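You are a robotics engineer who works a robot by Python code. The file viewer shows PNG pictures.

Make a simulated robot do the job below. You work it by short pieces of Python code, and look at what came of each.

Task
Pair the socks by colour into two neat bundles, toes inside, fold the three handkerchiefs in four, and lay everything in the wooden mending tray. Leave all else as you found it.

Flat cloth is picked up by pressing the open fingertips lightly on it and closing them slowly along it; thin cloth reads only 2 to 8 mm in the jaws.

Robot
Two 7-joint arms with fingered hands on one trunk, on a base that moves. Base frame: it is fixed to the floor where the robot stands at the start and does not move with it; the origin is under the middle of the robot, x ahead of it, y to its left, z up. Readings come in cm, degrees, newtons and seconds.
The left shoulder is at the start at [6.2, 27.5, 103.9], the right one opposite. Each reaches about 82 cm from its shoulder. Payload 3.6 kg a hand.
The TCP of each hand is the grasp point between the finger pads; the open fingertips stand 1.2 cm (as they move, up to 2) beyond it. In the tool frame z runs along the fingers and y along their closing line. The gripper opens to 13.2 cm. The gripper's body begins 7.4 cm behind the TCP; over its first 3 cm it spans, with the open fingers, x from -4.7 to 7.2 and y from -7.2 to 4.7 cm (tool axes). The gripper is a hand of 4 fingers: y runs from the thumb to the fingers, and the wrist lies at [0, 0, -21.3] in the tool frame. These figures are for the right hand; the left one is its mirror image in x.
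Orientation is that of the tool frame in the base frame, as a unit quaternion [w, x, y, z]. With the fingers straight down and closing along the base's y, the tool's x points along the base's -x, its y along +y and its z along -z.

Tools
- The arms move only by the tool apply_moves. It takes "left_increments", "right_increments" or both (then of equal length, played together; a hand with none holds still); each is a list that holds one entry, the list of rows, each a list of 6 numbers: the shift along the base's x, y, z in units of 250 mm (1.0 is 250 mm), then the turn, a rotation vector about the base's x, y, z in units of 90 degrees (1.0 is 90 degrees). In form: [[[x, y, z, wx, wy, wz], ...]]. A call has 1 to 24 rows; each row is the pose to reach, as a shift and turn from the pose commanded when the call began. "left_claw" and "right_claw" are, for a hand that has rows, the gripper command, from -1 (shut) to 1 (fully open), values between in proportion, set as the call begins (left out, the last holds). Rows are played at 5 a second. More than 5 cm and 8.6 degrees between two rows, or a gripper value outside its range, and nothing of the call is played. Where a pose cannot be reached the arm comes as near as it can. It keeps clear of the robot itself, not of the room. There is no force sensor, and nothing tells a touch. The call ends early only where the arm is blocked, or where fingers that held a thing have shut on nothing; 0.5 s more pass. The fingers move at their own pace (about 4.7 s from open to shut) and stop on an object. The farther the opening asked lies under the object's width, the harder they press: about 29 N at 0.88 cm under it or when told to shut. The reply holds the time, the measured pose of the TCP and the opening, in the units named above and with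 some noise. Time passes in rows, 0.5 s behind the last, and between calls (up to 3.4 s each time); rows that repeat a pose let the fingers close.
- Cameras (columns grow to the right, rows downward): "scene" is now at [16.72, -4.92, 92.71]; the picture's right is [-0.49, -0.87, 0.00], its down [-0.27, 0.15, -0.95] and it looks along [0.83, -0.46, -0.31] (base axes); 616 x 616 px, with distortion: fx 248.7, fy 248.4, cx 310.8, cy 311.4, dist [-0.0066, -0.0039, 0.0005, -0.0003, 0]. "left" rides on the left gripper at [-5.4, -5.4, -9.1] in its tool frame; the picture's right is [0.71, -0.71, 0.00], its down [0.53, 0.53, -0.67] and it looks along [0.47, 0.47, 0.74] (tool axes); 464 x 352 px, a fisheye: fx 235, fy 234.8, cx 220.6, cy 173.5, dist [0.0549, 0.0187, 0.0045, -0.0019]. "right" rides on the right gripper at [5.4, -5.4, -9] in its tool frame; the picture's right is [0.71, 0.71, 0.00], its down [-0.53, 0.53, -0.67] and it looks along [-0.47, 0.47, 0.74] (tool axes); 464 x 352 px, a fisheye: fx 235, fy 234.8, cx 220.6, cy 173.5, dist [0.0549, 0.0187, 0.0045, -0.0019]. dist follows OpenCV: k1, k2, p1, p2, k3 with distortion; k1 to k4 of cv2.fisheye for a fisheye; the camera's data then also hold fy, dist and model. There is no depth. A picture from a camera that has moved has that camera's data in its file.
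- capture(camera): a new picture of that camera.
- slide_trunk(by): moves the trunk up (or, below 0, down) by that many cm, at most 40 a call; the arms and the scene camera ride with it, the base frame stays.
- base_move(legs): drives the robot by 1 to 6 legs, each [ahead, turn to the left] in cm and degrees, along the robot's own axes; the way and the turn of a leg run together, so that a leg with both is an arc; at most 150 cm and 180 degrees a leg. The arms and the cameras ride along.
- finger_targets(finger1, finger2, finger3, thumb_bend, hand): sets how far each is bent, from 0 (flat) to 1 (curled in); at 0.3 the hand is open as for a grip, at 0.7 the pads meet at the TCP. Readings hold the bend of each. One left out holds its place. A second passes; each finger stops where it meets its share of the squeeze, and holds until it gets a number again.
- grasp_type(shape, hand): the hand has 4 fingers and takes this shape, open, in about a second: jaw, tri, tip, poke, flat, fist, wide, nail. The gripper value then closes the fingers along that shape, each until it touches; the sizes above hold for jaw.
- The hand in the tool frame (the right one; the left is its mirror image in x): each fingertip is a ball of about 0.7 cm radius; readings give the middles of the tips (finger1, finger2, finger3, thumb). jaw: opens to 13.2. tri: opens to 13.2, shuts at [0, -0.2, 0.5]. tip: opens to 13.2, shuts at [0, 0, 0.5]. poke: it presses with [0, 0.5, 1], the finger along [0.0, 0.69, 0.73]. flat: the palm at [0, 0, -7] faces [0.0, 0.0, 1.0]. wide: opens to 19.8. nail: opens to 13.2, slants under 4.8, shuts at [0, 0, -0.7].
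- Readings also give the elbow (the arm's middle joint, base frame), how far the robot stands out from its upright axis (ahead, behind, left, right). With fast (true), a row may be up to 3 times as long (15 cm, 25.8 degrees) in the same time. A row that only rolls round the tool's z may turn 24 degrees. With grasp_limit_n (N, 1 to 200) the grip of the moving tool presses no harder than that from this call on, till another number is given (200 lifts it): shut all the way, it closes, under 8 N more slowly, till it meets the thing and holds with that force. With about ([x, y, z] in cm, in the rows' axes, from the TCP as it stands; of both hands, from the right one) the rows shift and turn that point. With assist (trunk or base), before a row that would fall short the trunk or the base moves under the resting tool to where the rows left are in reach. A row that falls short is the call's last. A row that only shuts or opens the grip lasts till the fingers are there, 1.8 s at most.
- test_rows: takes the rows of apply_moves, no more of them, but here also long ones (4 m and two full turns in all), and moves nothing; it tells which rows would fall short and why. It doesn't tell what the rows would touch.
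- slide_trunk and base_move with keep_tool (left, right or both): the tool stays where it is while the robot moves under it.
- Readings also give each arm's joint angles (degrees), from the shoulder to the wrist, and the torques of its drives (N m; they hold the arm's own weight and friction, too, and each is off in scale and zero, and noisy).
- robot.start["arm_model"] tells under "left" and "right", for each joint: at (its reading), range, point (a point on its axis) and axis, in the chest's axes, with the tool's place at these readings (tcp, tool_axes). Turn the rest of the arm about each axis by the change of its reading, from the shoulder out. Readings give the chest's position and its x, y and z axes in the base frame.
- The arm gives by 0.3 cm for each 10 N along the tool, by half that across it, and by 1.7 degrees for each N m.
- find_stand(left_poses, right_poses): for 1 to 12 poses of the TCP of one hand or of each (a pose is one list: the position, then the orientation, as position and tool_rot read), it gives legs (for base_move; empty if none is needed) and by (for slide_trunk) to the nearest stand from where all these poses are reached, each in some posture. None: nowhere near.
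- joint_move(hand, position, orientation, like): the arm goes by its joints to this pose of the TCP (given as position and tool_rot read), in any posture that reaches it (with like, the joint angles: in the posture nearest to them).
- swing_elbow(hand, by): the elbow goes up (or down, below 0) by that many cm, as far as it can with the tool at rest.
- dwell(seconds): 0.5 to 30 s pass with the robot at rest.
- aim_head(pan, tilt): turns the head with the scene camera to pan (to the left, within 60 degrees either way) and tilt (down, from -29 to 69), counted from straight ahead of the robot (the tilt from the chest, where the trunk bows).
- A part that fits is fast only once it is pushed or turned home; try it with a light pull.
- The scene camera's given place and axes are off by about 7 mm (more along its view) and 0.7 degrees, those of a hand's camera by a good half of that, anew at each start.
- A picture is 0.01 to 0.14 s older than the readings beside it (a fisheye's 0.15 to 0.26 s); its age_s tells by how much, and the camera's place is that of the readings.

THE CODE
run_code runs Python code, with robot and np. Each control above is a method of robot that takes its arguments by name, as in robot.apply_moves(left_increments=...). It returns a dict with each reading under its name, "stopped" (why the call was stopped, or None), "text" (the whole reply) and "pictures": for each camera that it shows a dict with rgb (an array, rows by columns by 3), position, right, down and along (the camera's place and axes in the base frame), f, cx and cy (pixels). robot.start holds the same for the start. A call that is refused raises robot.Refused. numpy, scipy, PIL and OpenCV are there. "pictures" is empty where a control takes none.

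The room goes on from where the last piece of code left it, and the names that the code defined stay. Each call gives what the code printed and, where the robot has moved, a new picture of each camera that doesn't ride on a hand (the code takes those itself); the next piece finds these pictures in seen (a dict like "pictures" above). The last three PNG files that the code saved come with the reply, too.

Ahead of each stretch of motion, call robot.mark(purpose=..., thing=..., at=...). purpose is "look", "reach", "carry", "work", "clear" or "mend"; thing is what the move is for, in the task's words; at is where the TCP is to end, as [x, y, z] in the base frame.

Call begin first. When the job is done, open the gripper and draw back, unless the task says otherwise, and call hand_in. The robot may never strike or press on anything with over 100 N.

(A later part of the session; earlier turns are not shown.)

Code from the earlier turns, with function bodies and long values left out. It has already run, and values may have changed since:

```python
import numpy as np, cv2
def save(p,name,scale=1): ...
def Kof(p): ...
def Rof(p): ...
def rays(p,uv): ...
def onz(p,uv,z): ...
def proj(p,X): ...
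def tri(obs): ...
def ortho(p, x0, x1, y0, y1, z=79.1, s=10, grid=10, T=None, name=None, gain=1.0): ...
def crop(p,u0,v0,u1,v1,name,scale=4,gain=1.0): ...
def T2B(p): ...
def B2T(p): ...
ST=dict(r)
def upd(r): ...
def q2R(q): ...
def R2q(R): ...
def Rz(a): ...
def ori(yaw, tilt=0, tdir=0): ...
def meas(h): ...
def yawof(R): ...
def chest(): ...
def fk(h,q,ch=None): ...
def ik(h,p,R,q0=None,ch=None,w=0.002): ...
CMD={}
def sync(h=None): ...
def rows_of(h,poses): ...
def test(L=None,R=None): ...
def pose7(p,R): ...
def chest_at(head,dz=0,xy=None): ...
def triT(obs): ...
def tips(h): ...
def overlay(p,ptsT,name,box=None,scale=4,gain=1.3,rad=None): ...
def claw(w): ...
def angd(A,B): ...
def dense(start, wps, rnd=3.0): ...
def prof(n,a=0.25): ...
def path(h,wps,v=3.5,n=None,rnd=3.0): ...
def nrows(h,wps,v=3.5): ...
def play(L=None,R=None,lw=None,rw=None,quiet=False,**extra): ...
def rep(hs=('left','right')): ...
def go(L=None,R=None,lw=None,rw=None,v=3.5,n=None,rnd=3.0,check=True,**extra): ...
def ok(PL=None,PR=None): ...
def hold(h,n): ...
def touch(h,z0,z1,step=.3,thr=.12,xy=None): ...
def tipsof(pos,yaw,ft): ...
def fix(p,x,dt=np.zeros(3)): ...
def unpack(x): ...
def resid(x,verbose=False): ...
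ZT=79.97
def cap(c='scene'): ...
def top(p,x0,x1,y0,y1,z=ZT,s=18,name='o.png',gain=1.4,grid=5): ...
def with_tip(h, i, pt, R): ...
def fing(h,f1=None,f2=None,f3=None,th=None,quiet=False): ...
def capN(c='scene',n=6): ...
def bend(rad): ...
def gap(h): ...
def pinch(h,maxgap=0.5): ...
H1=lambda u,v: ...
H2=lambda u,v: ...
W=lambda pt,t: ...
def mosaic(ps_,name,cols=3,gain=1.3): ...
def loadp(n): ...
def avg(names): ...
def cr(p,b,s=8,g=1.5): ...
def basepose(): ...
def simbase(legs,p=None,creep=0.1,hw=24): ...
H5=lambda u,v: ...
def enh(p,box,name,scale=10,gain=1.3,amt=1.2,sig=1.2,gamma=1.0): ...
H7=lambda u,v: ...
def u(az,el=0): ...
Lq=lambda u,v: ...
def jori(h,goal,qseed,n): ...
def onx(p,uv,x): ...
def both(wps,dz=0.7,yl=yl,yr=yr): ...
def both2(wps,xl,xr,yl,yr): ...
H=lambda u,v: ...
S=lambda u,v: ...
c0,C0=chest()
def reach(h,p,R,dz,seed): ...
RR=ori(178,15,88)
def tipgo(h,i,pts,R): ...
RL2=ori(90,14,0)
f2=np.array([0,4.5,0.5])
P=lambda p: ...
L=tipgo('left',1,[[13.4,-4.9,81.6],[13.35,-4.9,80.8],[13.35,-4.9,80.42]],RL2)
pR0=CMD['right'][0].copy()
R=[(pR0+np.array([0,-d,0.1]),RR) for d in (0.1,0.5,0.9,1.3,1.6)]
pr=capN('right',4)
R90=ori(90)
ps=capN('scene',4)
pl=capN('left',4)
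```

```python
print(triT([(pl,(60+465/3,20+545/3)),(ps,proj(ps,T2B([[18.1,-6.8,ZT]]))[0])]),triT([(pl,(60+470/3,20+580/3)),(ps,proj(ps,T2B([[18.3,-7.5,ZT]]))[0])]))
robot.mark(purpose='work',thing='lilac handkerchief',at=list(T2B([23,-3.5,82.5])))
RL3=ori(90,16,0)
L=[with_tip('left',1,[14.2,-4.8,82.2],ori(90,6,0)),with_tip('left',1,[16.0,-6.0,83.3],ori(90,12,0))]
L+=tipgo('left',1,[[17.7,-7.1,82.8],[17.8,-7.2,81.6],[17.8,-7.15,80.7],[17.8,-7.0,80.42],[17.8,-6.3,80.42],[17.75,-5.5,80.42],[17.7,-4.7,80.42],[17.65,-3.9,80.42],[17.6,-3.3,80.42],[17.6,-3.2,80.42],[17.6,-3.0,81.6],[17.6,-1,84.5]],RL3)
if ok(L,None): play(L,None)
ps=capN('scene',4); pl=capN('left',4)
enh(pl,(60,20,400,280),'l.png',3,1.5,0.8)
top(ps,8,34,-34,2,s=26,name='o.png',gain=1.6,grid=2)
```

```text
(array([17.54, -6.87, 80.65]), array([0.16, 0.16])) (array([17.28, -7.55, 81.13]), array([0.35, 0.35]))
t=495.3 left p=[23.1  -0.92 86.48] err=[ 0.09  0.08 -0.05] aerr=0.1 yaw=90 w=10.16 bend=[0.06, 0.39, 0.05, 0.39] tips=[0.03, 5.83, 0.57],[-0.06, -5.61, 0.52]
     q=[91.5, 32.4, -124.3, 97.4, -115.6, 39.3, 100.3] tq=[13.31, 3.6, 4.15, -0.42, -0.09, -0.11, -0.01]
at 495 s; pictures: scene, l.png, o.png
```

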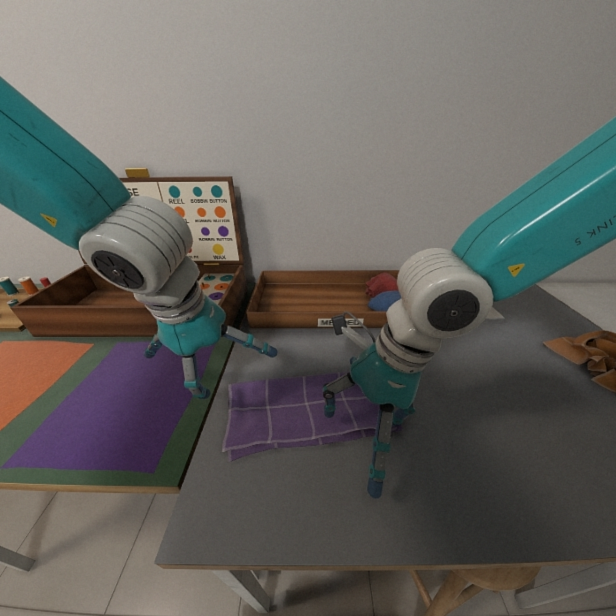

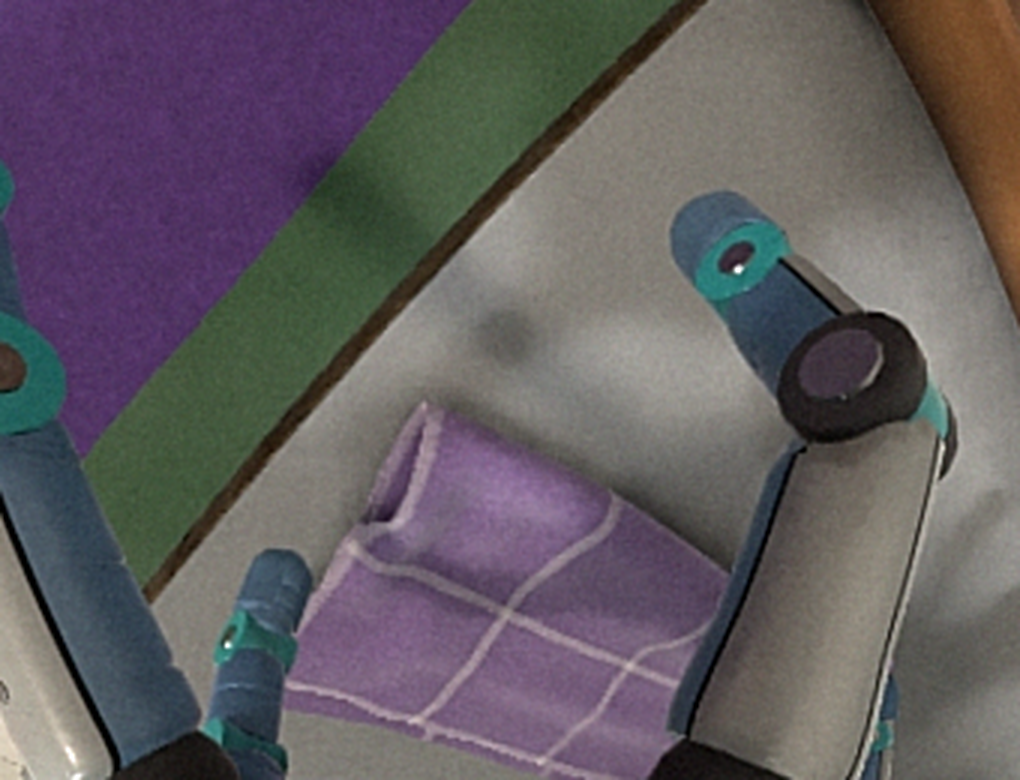

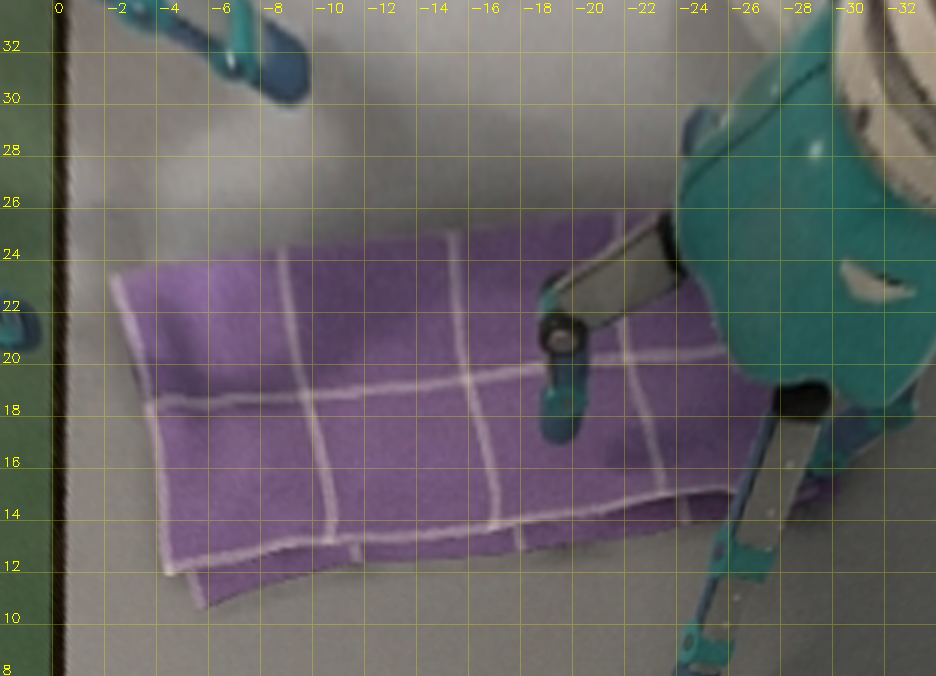

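```python
print(c0, ST['chest position'], ST['trunk travel left (down, up)'])
for y in (-28,-34,-40):
    for t in (35,50):
        P_=[([10,y,90],ori(90)),([-4,y,84],ori(90,t,0)),([-1,y,80.3],ori(90,t,0))]
        tx=test(None,P_); print(y,t,[l for l in tx.split('\n') if 'short' in l or 'reach' in l][:2])
seed=np.array([85,24,-120,82,-86,42,70.])
for dz in (0,-8,-14,-20):
  for y in (-24,-12):
    out=[]
    for x,z,t in [(44,104,20),(44,104,40),(54,94,40),(54,94,55),(46,84.5,30),(46,84.5,45)]:
        q,e,a=reach('right',[x,y,z],ori(90,t,0),dz,seed); out.append(f'{e:.1f}/{a:.0f}')
    print(dz,y,out)
```

```text
[-23.24 -17.16 126.48] [18.34, -3.25, 126.61] [-54.1, 13.4]
-28 35 ['every row is in reach']
-28 50 ["right hand would fall short: row 2 (row 2: the arm would meet the robot's body; short by 0.5 cm and 2.0 degrees; another posture of the arm reaches the last pose; with assist the robot looks for a place from which the rows are in reach)"]
-34 35 ['every row is in reach']
-34 50 ['right hand would fall short: row 2, 3 (row 2: joint 3, 5, 6, 7 at its end (1 is at the shoulder); short by 0.9 cm and 3.0 degrees; another posture of the arm reaches the last pose; with assist the robot looks for a place from which the rows are in reach)']
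-40 35 ['right hand would fall short: row 2, 3 (row 2: joint 5 at its end (1 is at the shoulder); short by 6.1 cm and 15.0 degrees; another posture of the arm reaches the last pose; with assist the robot looks for a place from which the rows are in reach)']
-40 50 ['right hand would fall short: row 2, 3 (row 2: joint 5 at its end (1 is at the shoulder); short by 8.2 cm and 29.0 degrees; another posture of the arm reaches the last pose; with assist the robot looks for a place from which the rows are in reach)']
0 -24 ['0.0/0', '0.0/0', '4.6/3', '3.1/2', '2.9/2', '1.1/1']
0 -12 ['3.4/4', '0.0/0', '8.6/7', '7.4/4', '6.9/6', '5.5/4']
-8 -24 ['0.0/0', '0.0/0', '3.0/3', '0.9/1', '0.6/1', '0.0/0']
-8 -12 ['3.2/4', '0.0/0', '6.9/6', '5.3/4', '4.6/4', '2.7/2']
-14 -24 ['0.1/0', '0.0/0', '2.3/2', '0.0/0', '0.0/0', '0.0/0']
-14 -12 ['3.5/5', '0.0/0', '6.2/6', '4.3/3', '3.4/4', '1.3/1']
-20 -24 ['0.9/1', '0.0/0', '2.2/2', '0.0/0', '0.0/0', '0.0/0']
-20 -12 ['4.2/6', '0.1/0', '5.9/6', '3.7/3', '2.7/3', '0.3/0']
at 495 s; pictures: scene
```

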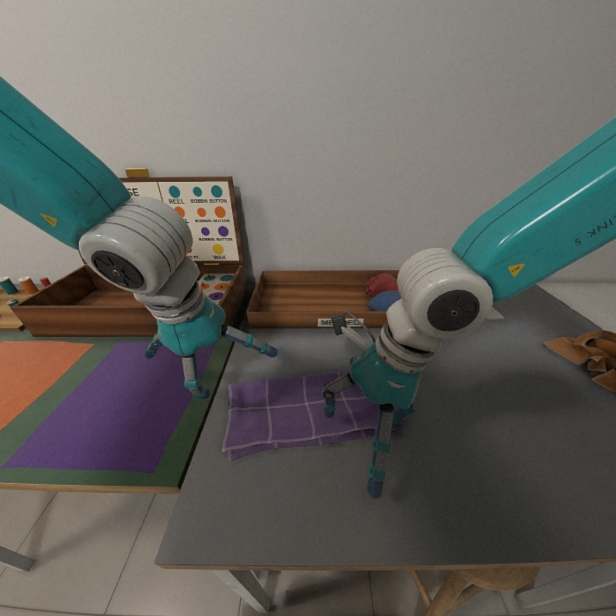

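```python
robot.mark(purpose='reach',thing='lilac handkerchief',at=list(T2B([19,-17,81.3])))
R188=ori(188)
go(L=[([22,4,92],ori(90,10,0)),([20,9,99],ori(100,20,330))],R=[([16.3,-23.2,84.6],ori(180,10,88)),([18.9,-17.2,84.2],R188),([19,-17,82.4],R188)],v=2.5,rnd=1.5)
touch('right',81.6,81.2,step=0.2,thr=0.13)
ps=capN('scene',4); pr=capN('right',4)
enh(pr,(0,0,464,352),'r.png',2,1.4,0.8)
top(ps,8,34,-34,2,s=26,name='o.png',gain=1.6,grid=2)
print(np.round(tips('right'),2))
```

```text
t=497.7 left p=[20.14  9.02 98.95] err=[ 0.14  0.02 -0.05] aerr=0.3 yaw=102 w=10.16 bend=[0.06, 0.39, 0.05, 0.39] tips=[0.05, 5.75, 0.49],[-0.06, -5.61, 0.52]
     q=[101.4, 67.8, -123.7, 121.0, -109.7, 34.4, 90.7] tq=[10.76, 1.92, 4.56, 0.29, -0.14, -0.21, -0.02]
t=497.7 right p=[ 19.17 -17.05  82.31] err=[ 0.17 -0.05 -0.09] aerr=0.3 yaw=-172 w=7.2 bend=[0.05, 0.48, 0.04, 0.48] tips=[-0.02, 4.31, 0.58],[-0.03, -4.35, 0.48]
     q=[83.9, 7.0, -112.6, 66.5, -82.3, 51.1, -22.7] tq=[11.09, 2.75, 4.13, -0.77, 0.11, -0.03, -0.02]
  z 81.60 err 0.02 [11.0, 2.51, 3.46, -0.49]
  z 81.40 err 0.16 [9.63, 2.45, 3.14, -0.71]
[[ 28.58 -15.64  82.43]
 [ 19.66 -21.27  80.99]
 [  9.52 -18.33  82.62]
 [ 18.47 -12.69  81.07]]
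at 499 s; pictures: scene, r.png, o.png
```

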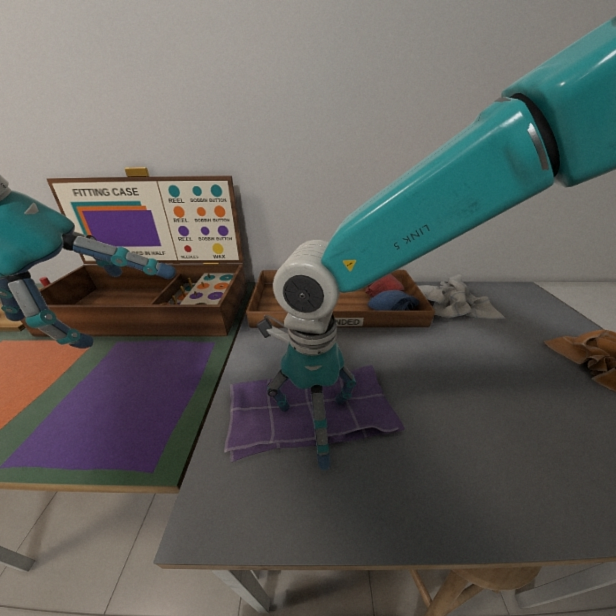

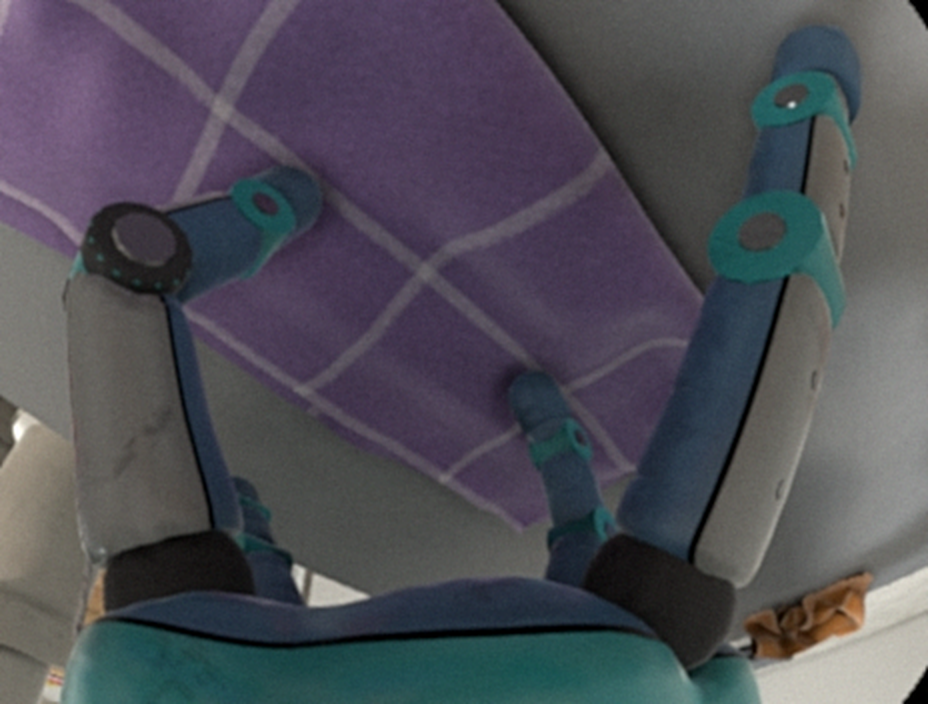

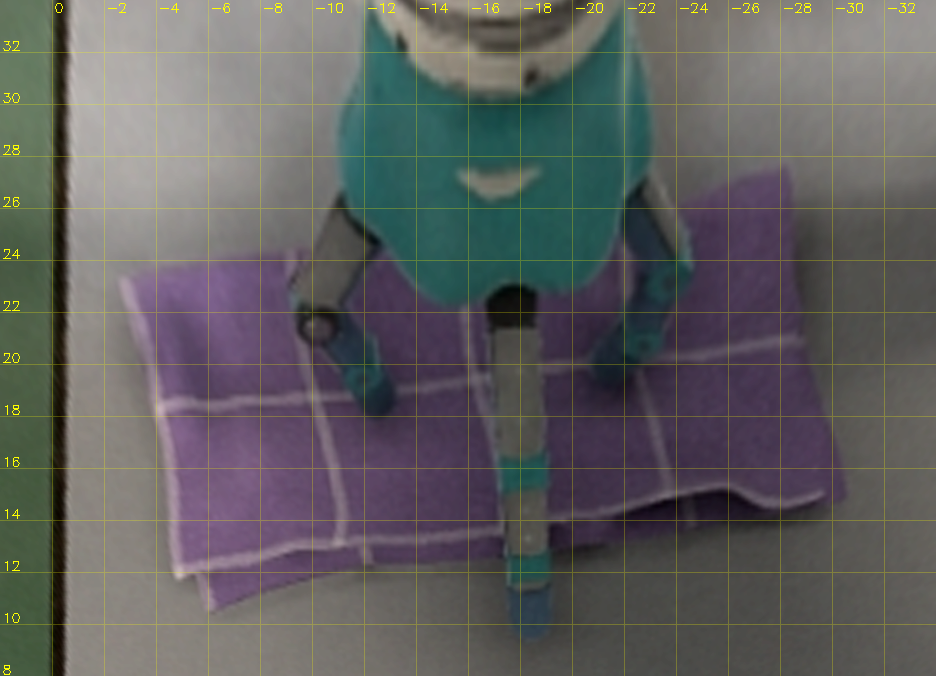

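```python
robot.mark(purpose='work',thing='lilac handkerchief',at=list(T2B([9,-29,81.35])))
s_=prof(20)
R=[(np.array([19-10*s**1.6,-17-12*s,81.33]),ori(188-98*s)) for s in s_]
if ok(None,R): play(None,R)
ps=capN('scene',4); pr=capN('right',4)
enh(pr,(0,0,464,352),'r.png',2,1.4,0.8)
top(ps,-4,28,-46,-12,s=26,name='o.png',gain=1.6,grid=2)
print(np.round(tips('right'),2))
```

```text
t=503.2 right p=[  9.09 -28.99  81.44] err=[0.09 0.01 0.11] aerr=0.3 yaw=90 w=5.24 bend=[0.11, 0.55, 0.1, 0.54] tips=[0.03, 3.21, 0.4],[-0.03, -3.17, 0.49]
     q=[86.6, 24.2, -124.4, 105.1, -111.0, 41.2, 107.9] tq=[8.77, 3.24, 3.18, 0.9, 0.09, 0.04, 0.06]
[[  9.11 -38.14  81.87]
 [  5.88 -29.03  81.02]
 [  9.11 -19.8   81.85]
 [ 12.26 -28.96  80.97]]
at 503 s; pictures: scene, r.png, o.png
```

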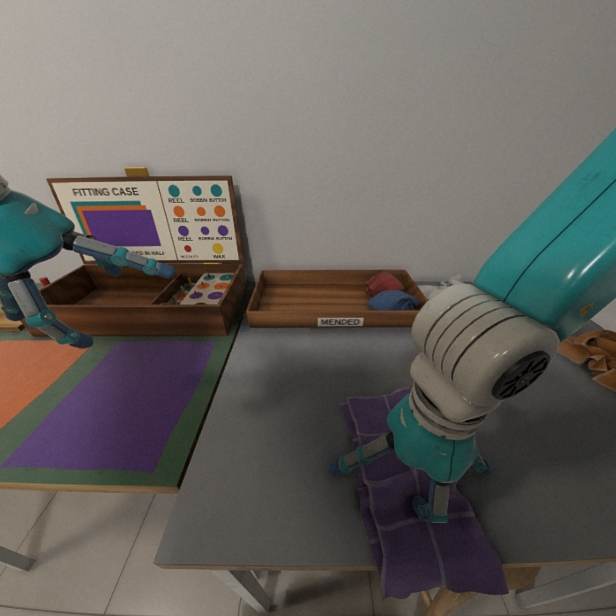

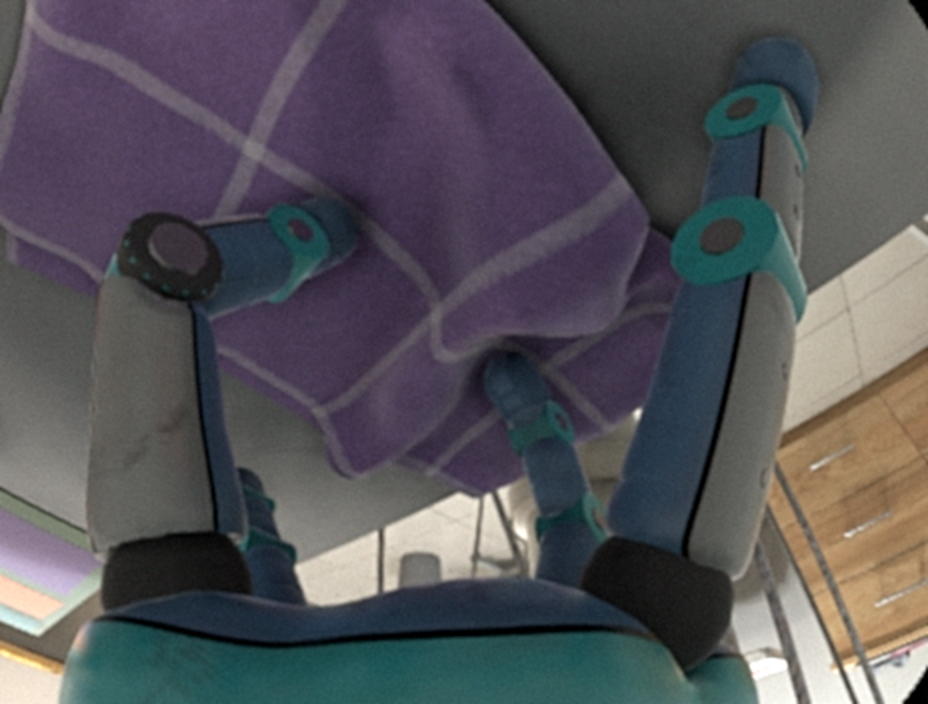

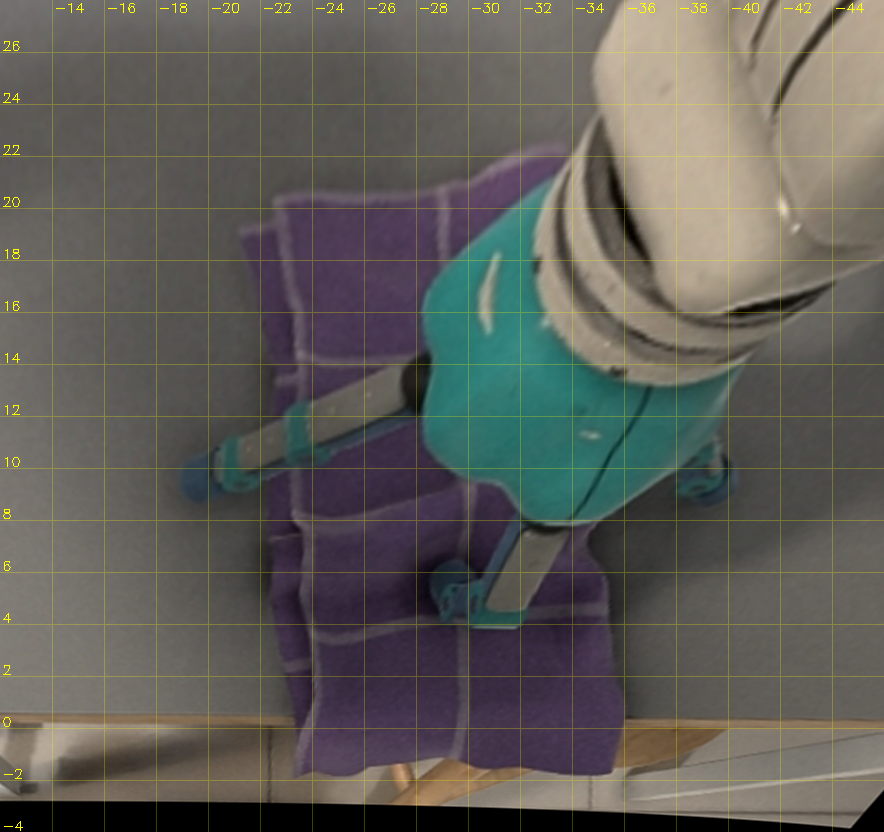

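```python
R=[(np.array([9-0.9*i/5,-29,81.38]),R90) for i in range(1,6)]
play(None,R,rw=7.7)
ps=capN('scene',4); pr=capN('right',4)
enh(pr,(0,0,464,352),'r.png',2,1.4,0.8)
top(ps,-4,28,-46,-12,s=26,name='o.png',gain=1.6,grid=2)
print(np.round(tips('right'),2))
```

```text
t=505.0 right p=[  8.23 -28.99  81.43] err=[0.13 0.01 0.05] aerr=0.2 yaw=90 w=6.48 bend=[0.11, 0.53, 0.11, 0.49] tips=[-0.08, 3.47, 0.43],[0.0, -4.03, 0.56]
     q=[86.1, 24.2, -124.3, 106.5, -112.8, 42.0, 110.0] tq=[8.79, 2.61, 2.88, 0.61, 0.07, 0.02, 0.08]
[[  8.23 -38.03  81.82]
 [  4.76 -28.91  80.99]
 [  8.25 -19.98  81.88]
 [ 12.27 -28.99  80.88]]
at 506 s; pictures: scene, r.png, o.png
```

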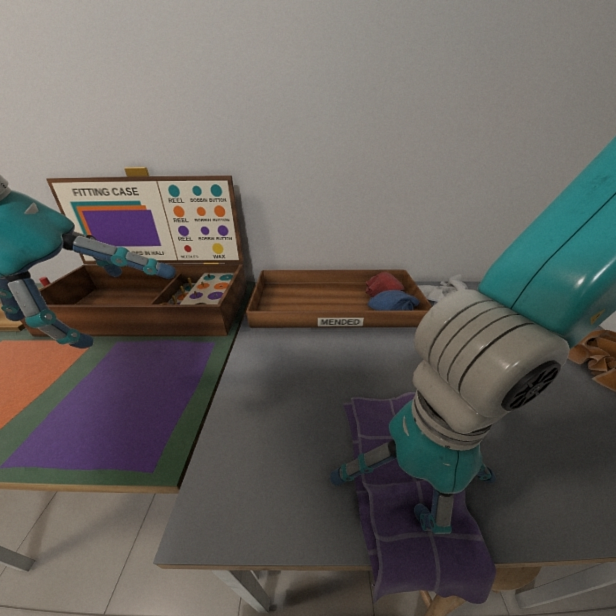

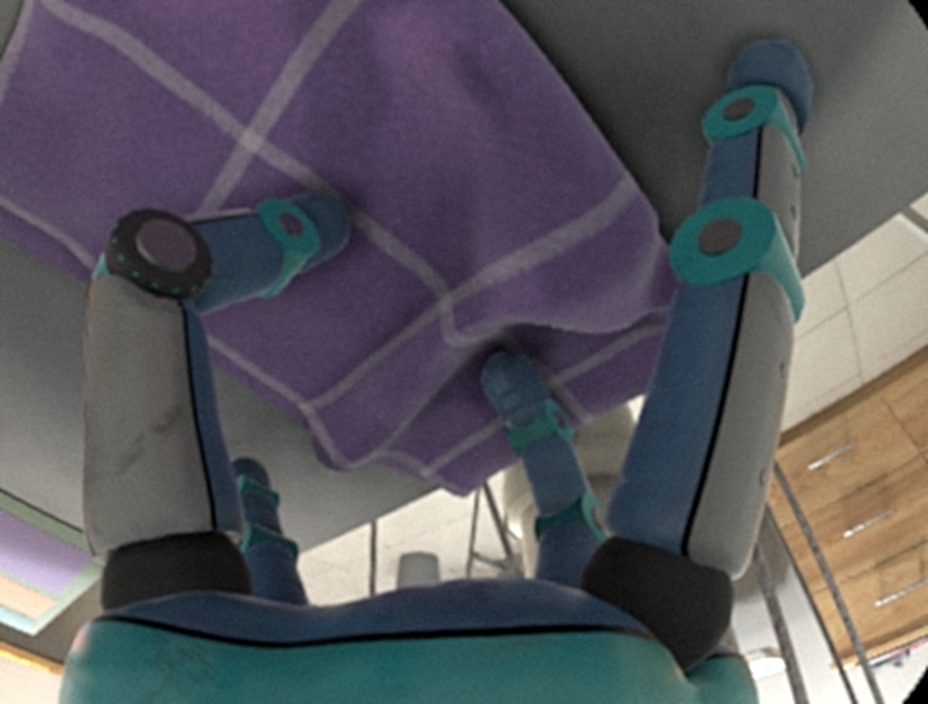

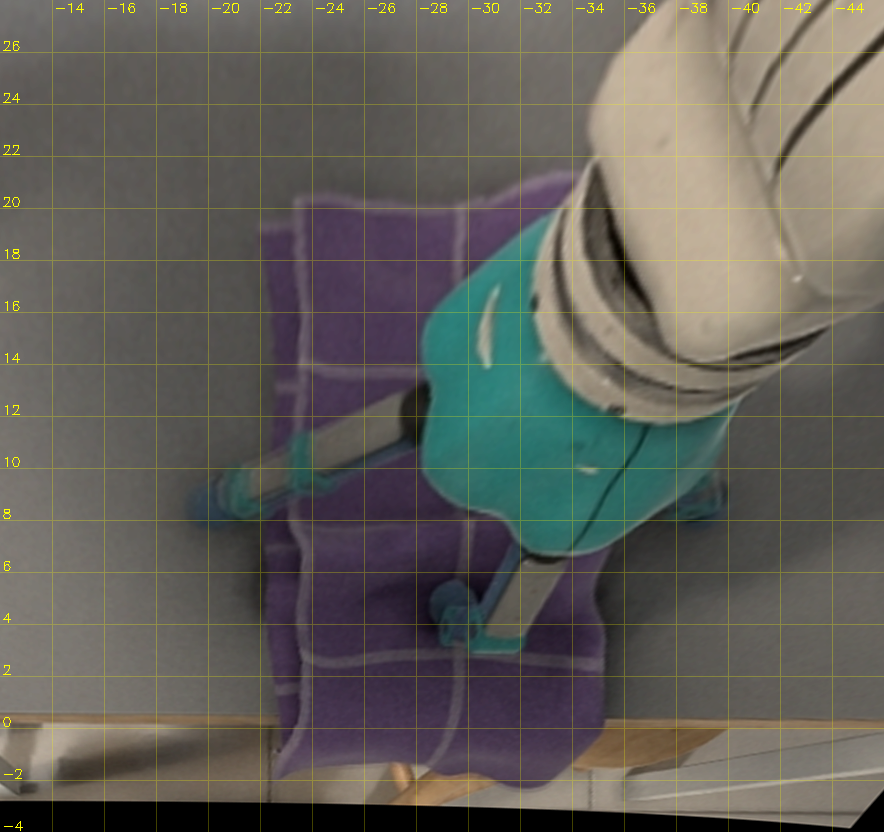

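```python
R45=ori(90,45,0)
def F2(pt,r,R): return (np.array(pt,float)-R@np.array([0,r,0.5]),R)
goal=F2([-5.0,-29.4,77.8],5.0,R45); print(goal[0])
way=[([9.4,-29,84],R90),([3,-29.2,85.5],ori(90,25,0)),goal]
print(test(None,way+[F2([-0.6,-29.4,76.5],5,R45),F2([-0.7,-29.4,80],0.7,R45)]))
q=np.array(ST['right_joint angles'])
for p,R_ in way+[F2([-0.6,-29.4,76.5],5,R45),F2([-0.7,-29.4,80],0.7,R45)]:
    q,e,a=ik('right',np.array(p,float),R_,q0=q); print(np.round(q),round(e,1),round(a,1))
```

```text
[ -1.82 -29.4   81.69]
every row is in reach
right fingertips at the last pose, as now bent (base frame): [[34.8, -29.7, 81.0], [35.5, -20.5, 78.3], [39.3, -11.9, 81.2], [39.9, -21.6, 82.9]]
[  89.   26. -123.  108. -108.   42.  106.] 0.0 0.0
[  79.   21. -123.  129. -151.   81.  145.] 0.0 0.0
[  67.   -1. -139.  121. -162.  107.  164.] 0.0 0.0
[  72.    1. -140.  116. -162.   98.  164.] 0.0 0.0
[  69.   -1. -140.  119. -161.  104.  165.] 0.0 0.0
at 506 s; pictures: scene
```

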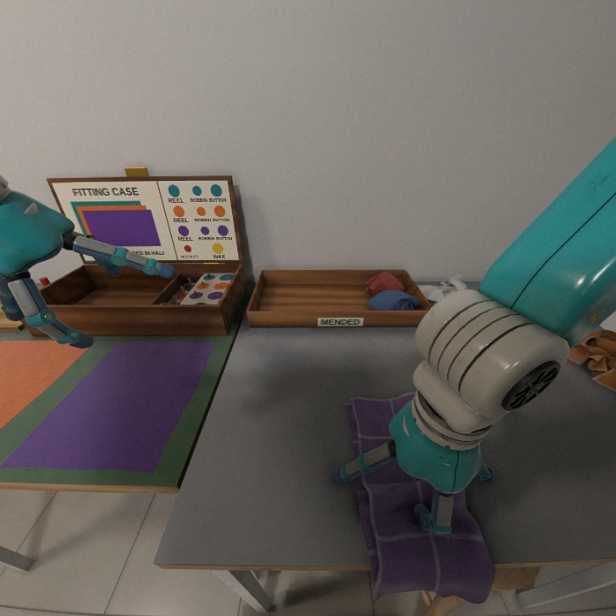

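```python
play(None,[(np.array([8.1+1.3*i/3,-29,81.38]),R90) for i in range(1,4)],quiet=True)
robot.mark(purpose='reach',thing='lilac handkerchief',at=list(T2B(goal[0])))
go(R=[([9.4,-29,84],R90),([2,-29.2,86],ori(90,25,0)),goal],rw=8.6,v=3.0,rnd=2)
ps=capN('scene',4); pr=capN('right',4)
enh(pr,(0,0,464,352),'r.png',2,1.4,0.8)
enh(ps,(300,380,580,616),'s.png',4,1.4,0.8)
print(np.round(tips('right'),2),np.round(B2T(pr['position']),1))
```

```text
t=510.4 right p=[ -1.74 -29.47  81.64] err=[ 0.08 -0.07 -0.05] aerr=0.2 yaw=90 w=8.56 bend=[0.08, 0.44, 0.06, 0.44] tips=[0.01, 4.96, 0.5],[-0.01, -5.03, 0.48]
     q=[66.2, 0.9, -138.1, 121.1, -164.0, 108.0, 162.1] tq=[6.68, 1.03, 2.71, 2.93, 0.02, 0.45, -0.05]
[[ -2.14 -38.78  82.08]
 [ -4.9  -29.48  77.79]
 [ -2.46 -19.87  82.45]
 [  2.17 -29.46  84.85]] [ -4.6 -34.9  91.6]
at 510 s; pictures: scene, r.png, s.png
```

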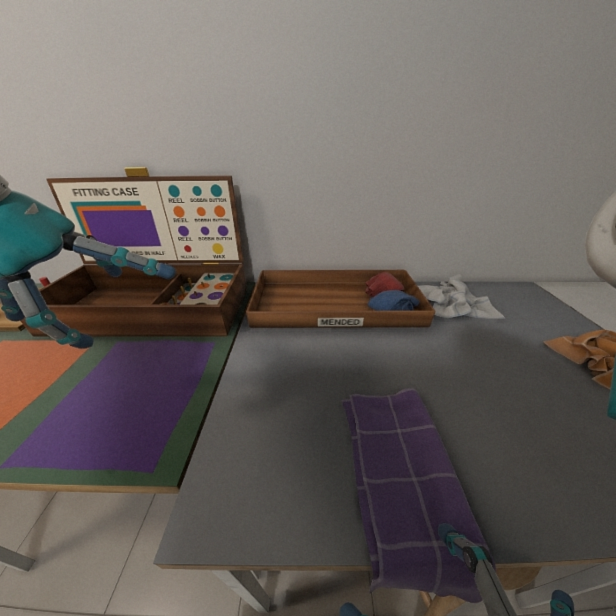

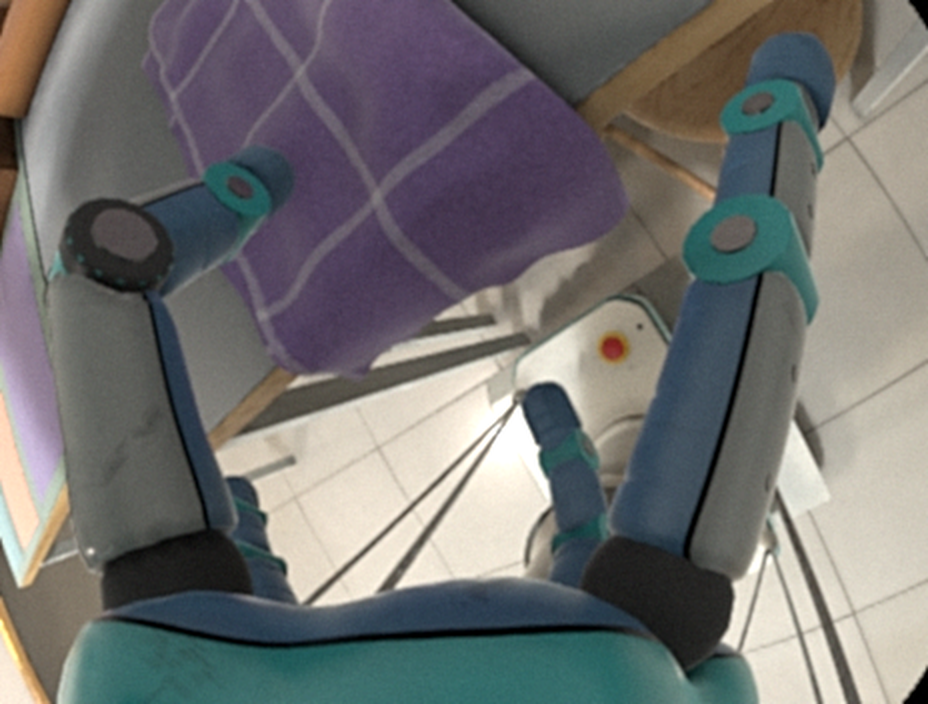

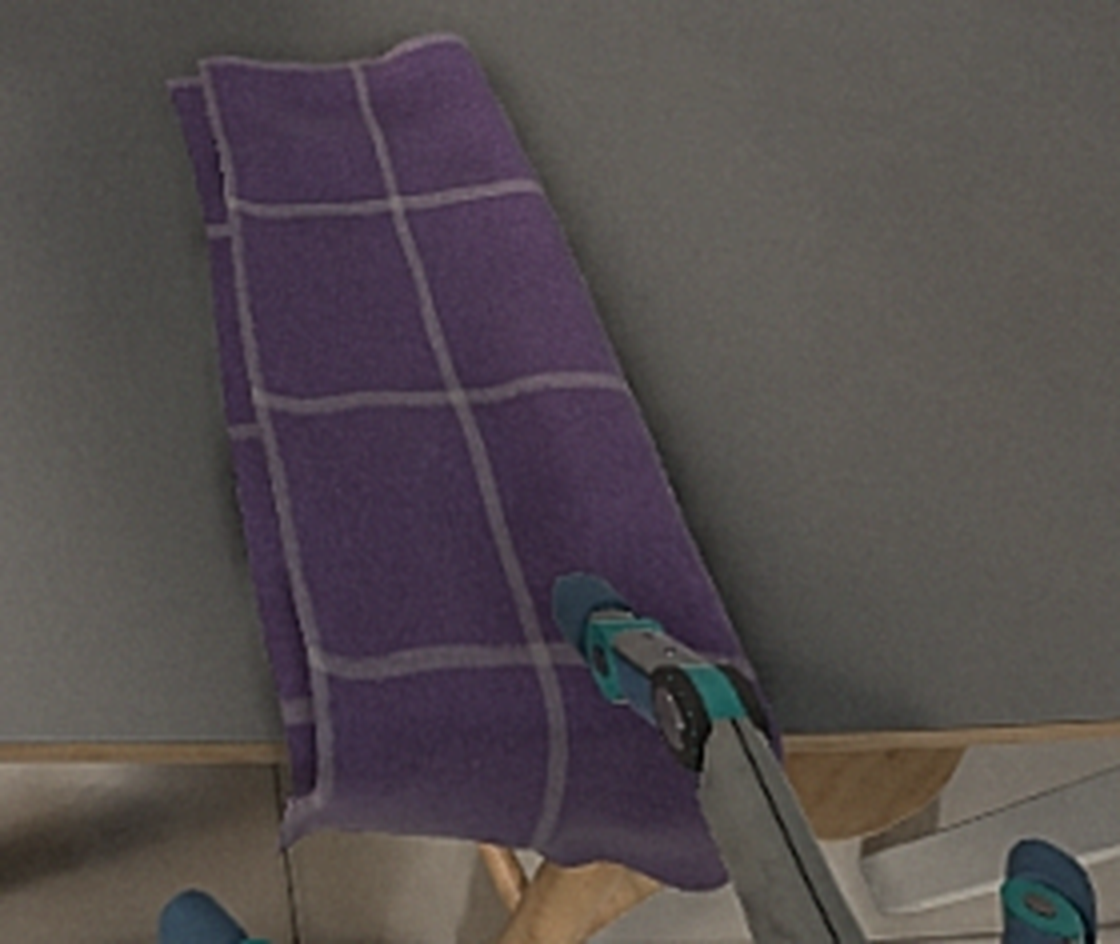

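```python
print('top hem mid',triT([(pr,(232.5,148.5)),(ps,(435,592))]))
print('cross',triT([(pr,(189,98.5)),(ps,(435.3,543.3))]))
print('left corner',triT([(pr,(181,188)),(ps,(370.3,591.3))]))
print('bottom grid',np.round(B2T(onz(ps,(373,557.5),80.1)),1))
print('edge top from hand cam',np.round(B2T(onz(pr,(310,40),ZT)),1),np.round(B2T(onz(pr,(125,196),ZT)),1))
enh(pr,(100,0,400,240),'r.png',4,1.5,0.8)
overlay(pr,[[0.7,y,z] for y in (-39,-37,-22,-19) for z in (80,77.5)],'r2.png',scale=2)
```

```text
top hem mid (array([ -1.09, -29.16,  78.15]), array([0.23, 0.23]))
cross (array([  2.05, -29.68,  80.94]), array([0.22, 0.22]))
left corner (array([ -0.74, -22.87,  76.83]), array([0.27, 0.27]))
bottom grid [[  1.  -23.   80.1]]
edge top from hand cam [[  0.7 -36.7  80. ]] [[  1.1 -19.8  80. ]]
at 510 s; pictures: r.png, r2.png
```

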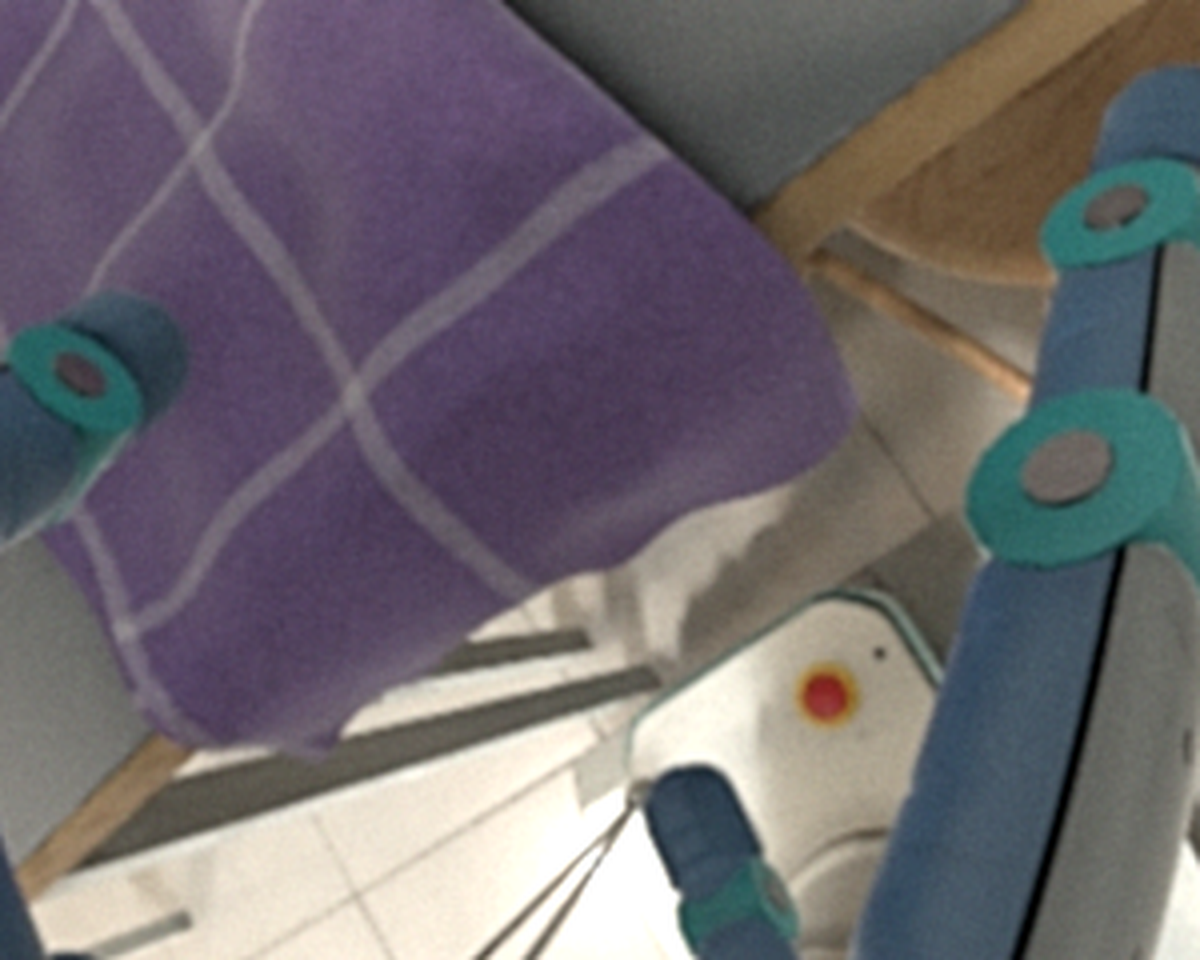

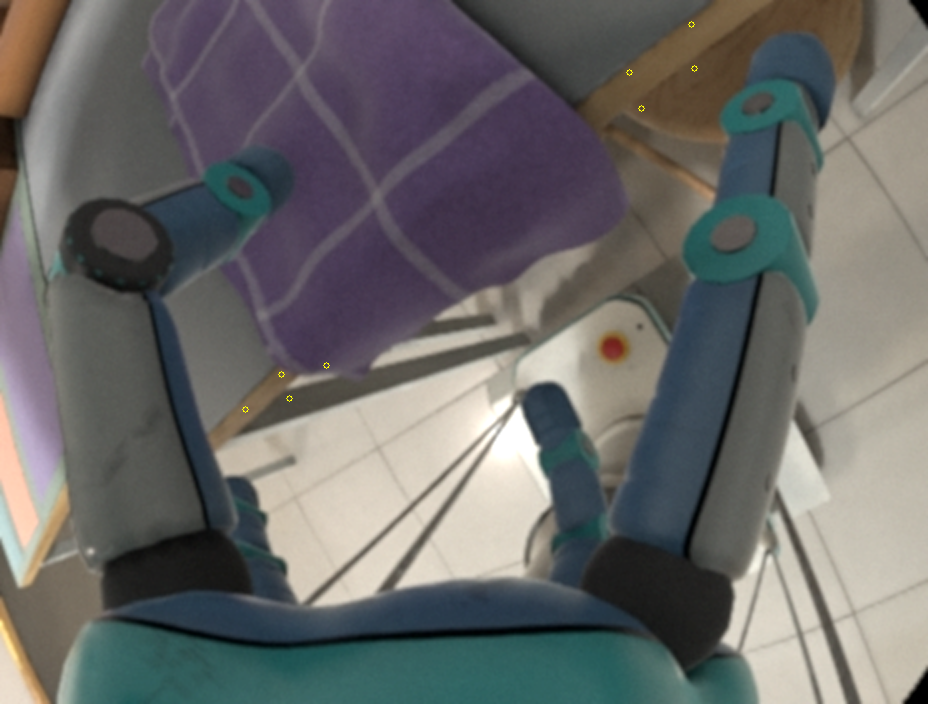

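```python
robot.mark(purpose='work',thing='lilac handkerchief',at=list(T2B([0,-29.3,77.7])))
th0=np.array([0,-5.03,0.48])
def TH(pt,R=R45): return (np.array(pt,float)-R@th0,R)
PP=[TH([1.7,-29.3,83.0]),TH([1.6,-29.3,81.6])]
print(test(None,PP+[TH([1.6,-29.3,80.6]),TH([3.9,-29.3,80.6])]).split('\n')[0])
play(None,PP,quiet=True)
for z in (81.1,80.85,80.6):
    play(None,[TH([1.6,-29.3,z])],quiet=True); tz=tips('right')[3]
    print(z,np.round(tz,2),np.round(meas('right')[0]-CMD['right'][0],2),ST['right_joint torques'])
    if tz[2]-z>0.13: break
```

```text
every row is in reach
81.1 [  1.71 -29.33  81.06] [ 0.1  -0.04 -0.03] [5.77, -0.06, 2.28, 2.73, -0.06, 0.54, -0.03]
80.85 [  1.75 -29.41  80.92] [ 0.07 -0.02 -0.02] [4.94, -0.35, 1.92, 2.37, 0.0, 0.05, 0.01]
80.6 [  1.77 -29.33  80.88] [0.04 0.02 0.14] [4.96, 0.02, 1.72, 2.09, 0.16, -0.9, -0.02]
at 514 s; pictures: scene
```

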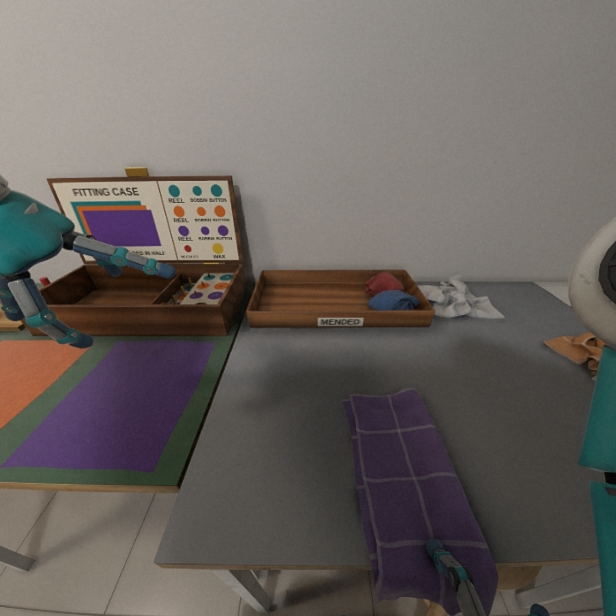

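```python
play(None,[TH([1.6+2.2*i/4,-29.3,80.68]) for i in range(1,5)])
ps=capN('scene',4); pr=capN('right',4)
enh(pr,(60,20,400,280),'r.png',3,1.4,0.8)
enh(ps,(300,370,580,616),'s.png',4,1.4,0.8)
print(np.round(tips('right'),2),np.round(B2T(pr['position']),1))
```

```text
t=515.1 right p=[ -0.08 -29.24  77.66] err=[0.01 0.06 0.2 ] aerr=0.8 yaw=90 w=8.56 bend=[0.08, 0.44, 0.06, 0.44] tips=[0.01, 4.96, 0.5],[0.0, -4.93, 0.53]
     q=[65.2, -1.7, -142.3, 111.6, -164.3, 100.9, 164.2] tq=[5.23, 1.1, 1.79, 1.67, 0.23, -1.69, -0.04]
[[ -0.52 -38.51  78.17]
 [ -3.18 -29.24  73.76]
 [ -0.81 -19.64  78.47]
 [  3.73 -29.24  80.82]] [ -3.1 -34.7  87.6]
at 516 s; pictures: scene, r.png, s.png
```

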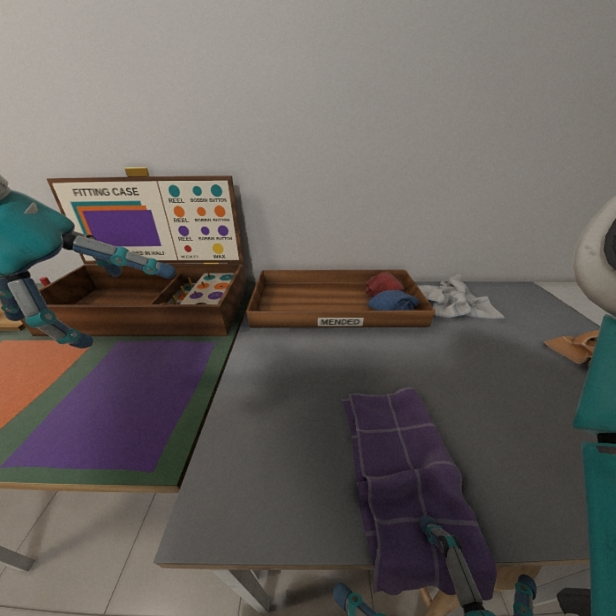

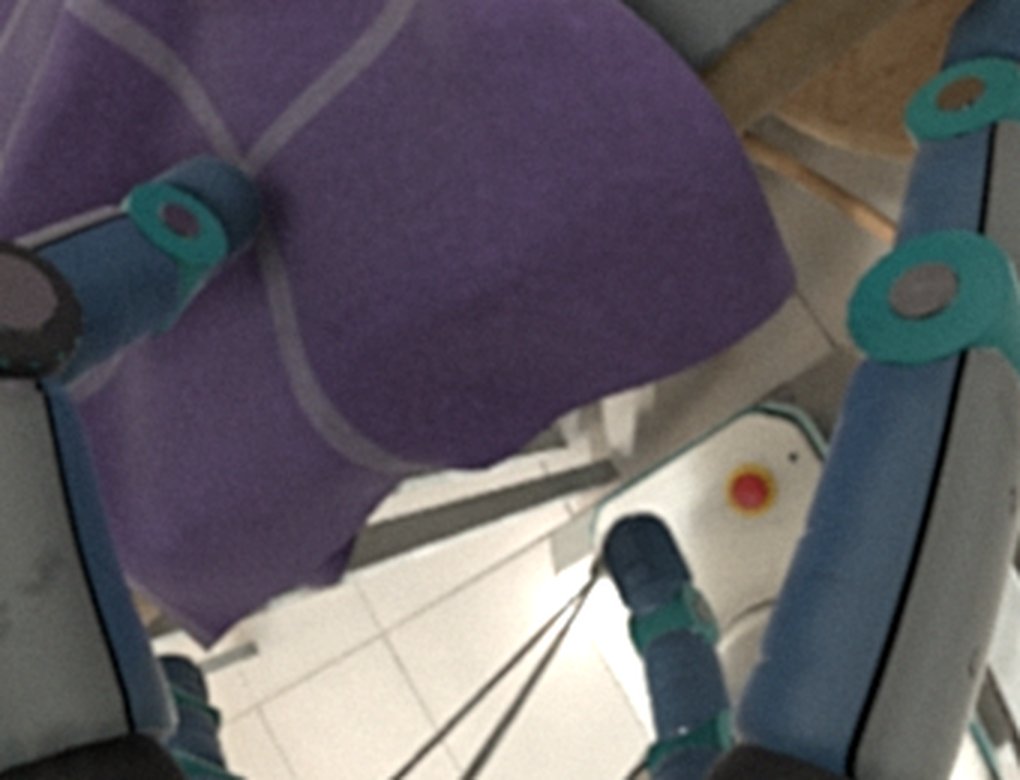

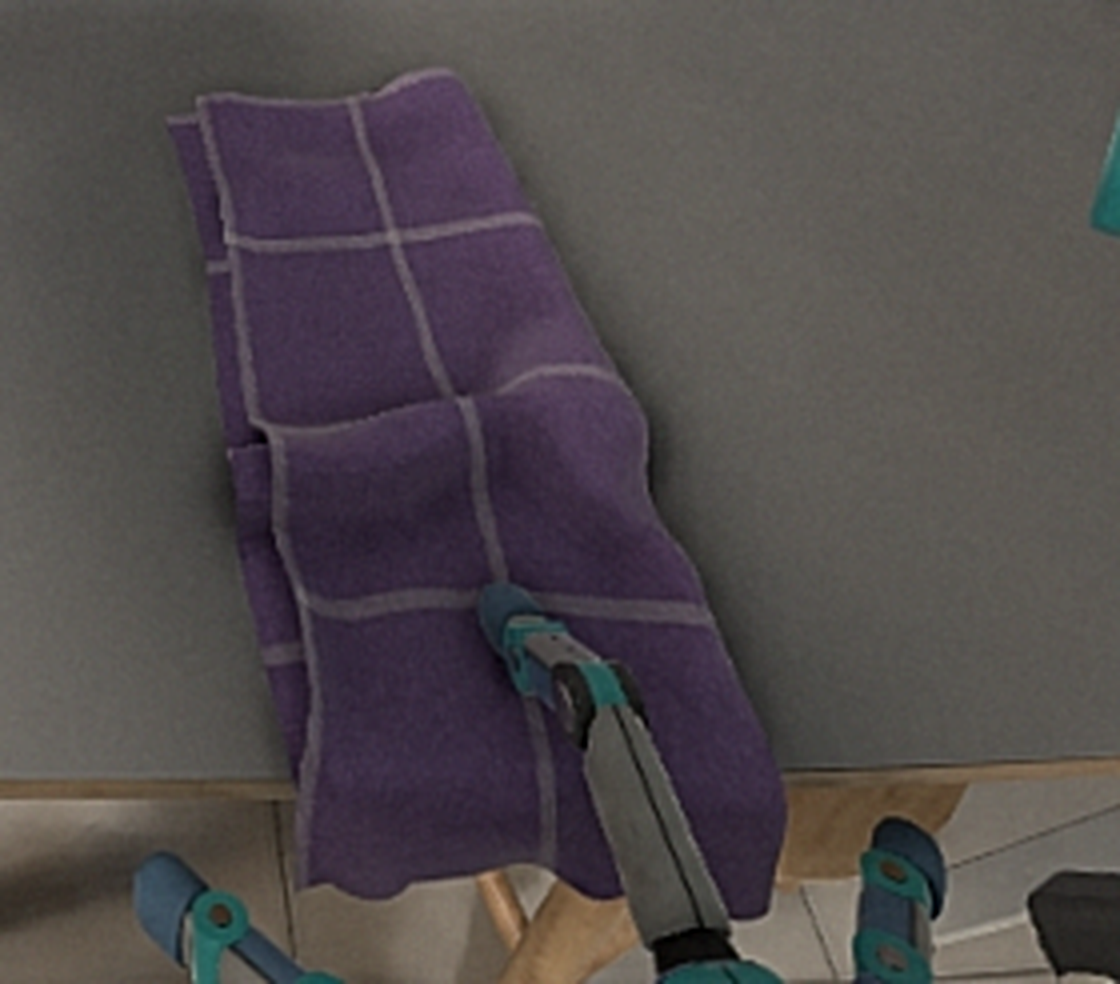

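```python
robot.mark(purpose='reach',thing='lilac handkerchief',at=list(T2B([-1,-29.3,80.5])))
fing('right',f2=0.70)
print(np.round(tips('right'),2))
```

```text
right [0.08, 0.48, 0.06, 0.45] [[9.32, 0.02, -0.59], [0.04, 4.24, 0.81], [-9.6, -0.06, -1.06], [0.0, -4.93, 0.53]]
[[ -0.48 -38.55  78.03]
 [ -2.43 -29.26  74.06]
 [ -0.8  -19.63  78.49]
 [  3.75 -29.23  80.84]]
at 517 s; pictures: scene
```

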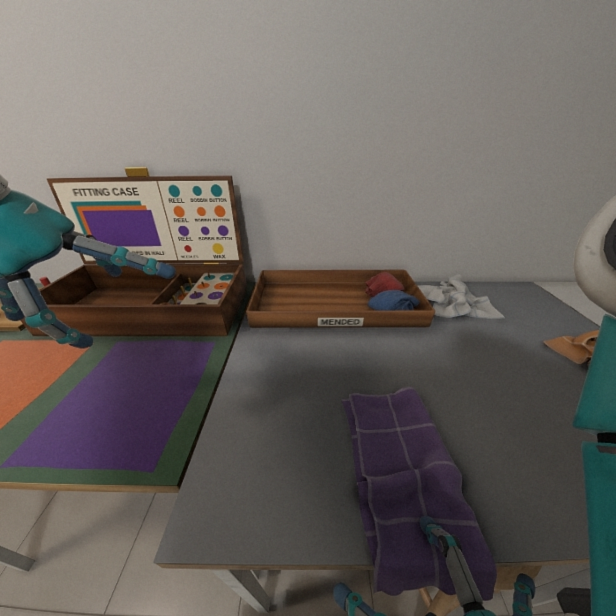

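```python
pr=capN('right',4); ps=capN('scene',4)
enh(pr,(60,20,400,280),'r.png',3,1.4,0.8)
enh(ps,(300,370,580,616),'s.png',4,1.4,0.8)
print([k for k in robot.capture(camera='right').keys()][:12])
rr=robot.capture(camera='right'); print(rr.get('right_fingertips'),rr.get('right_bend'))
```

```text
['stopped', 'text', 'taken', 'pictures']
None None
at 517 s; pictures: r.png, s.png
```

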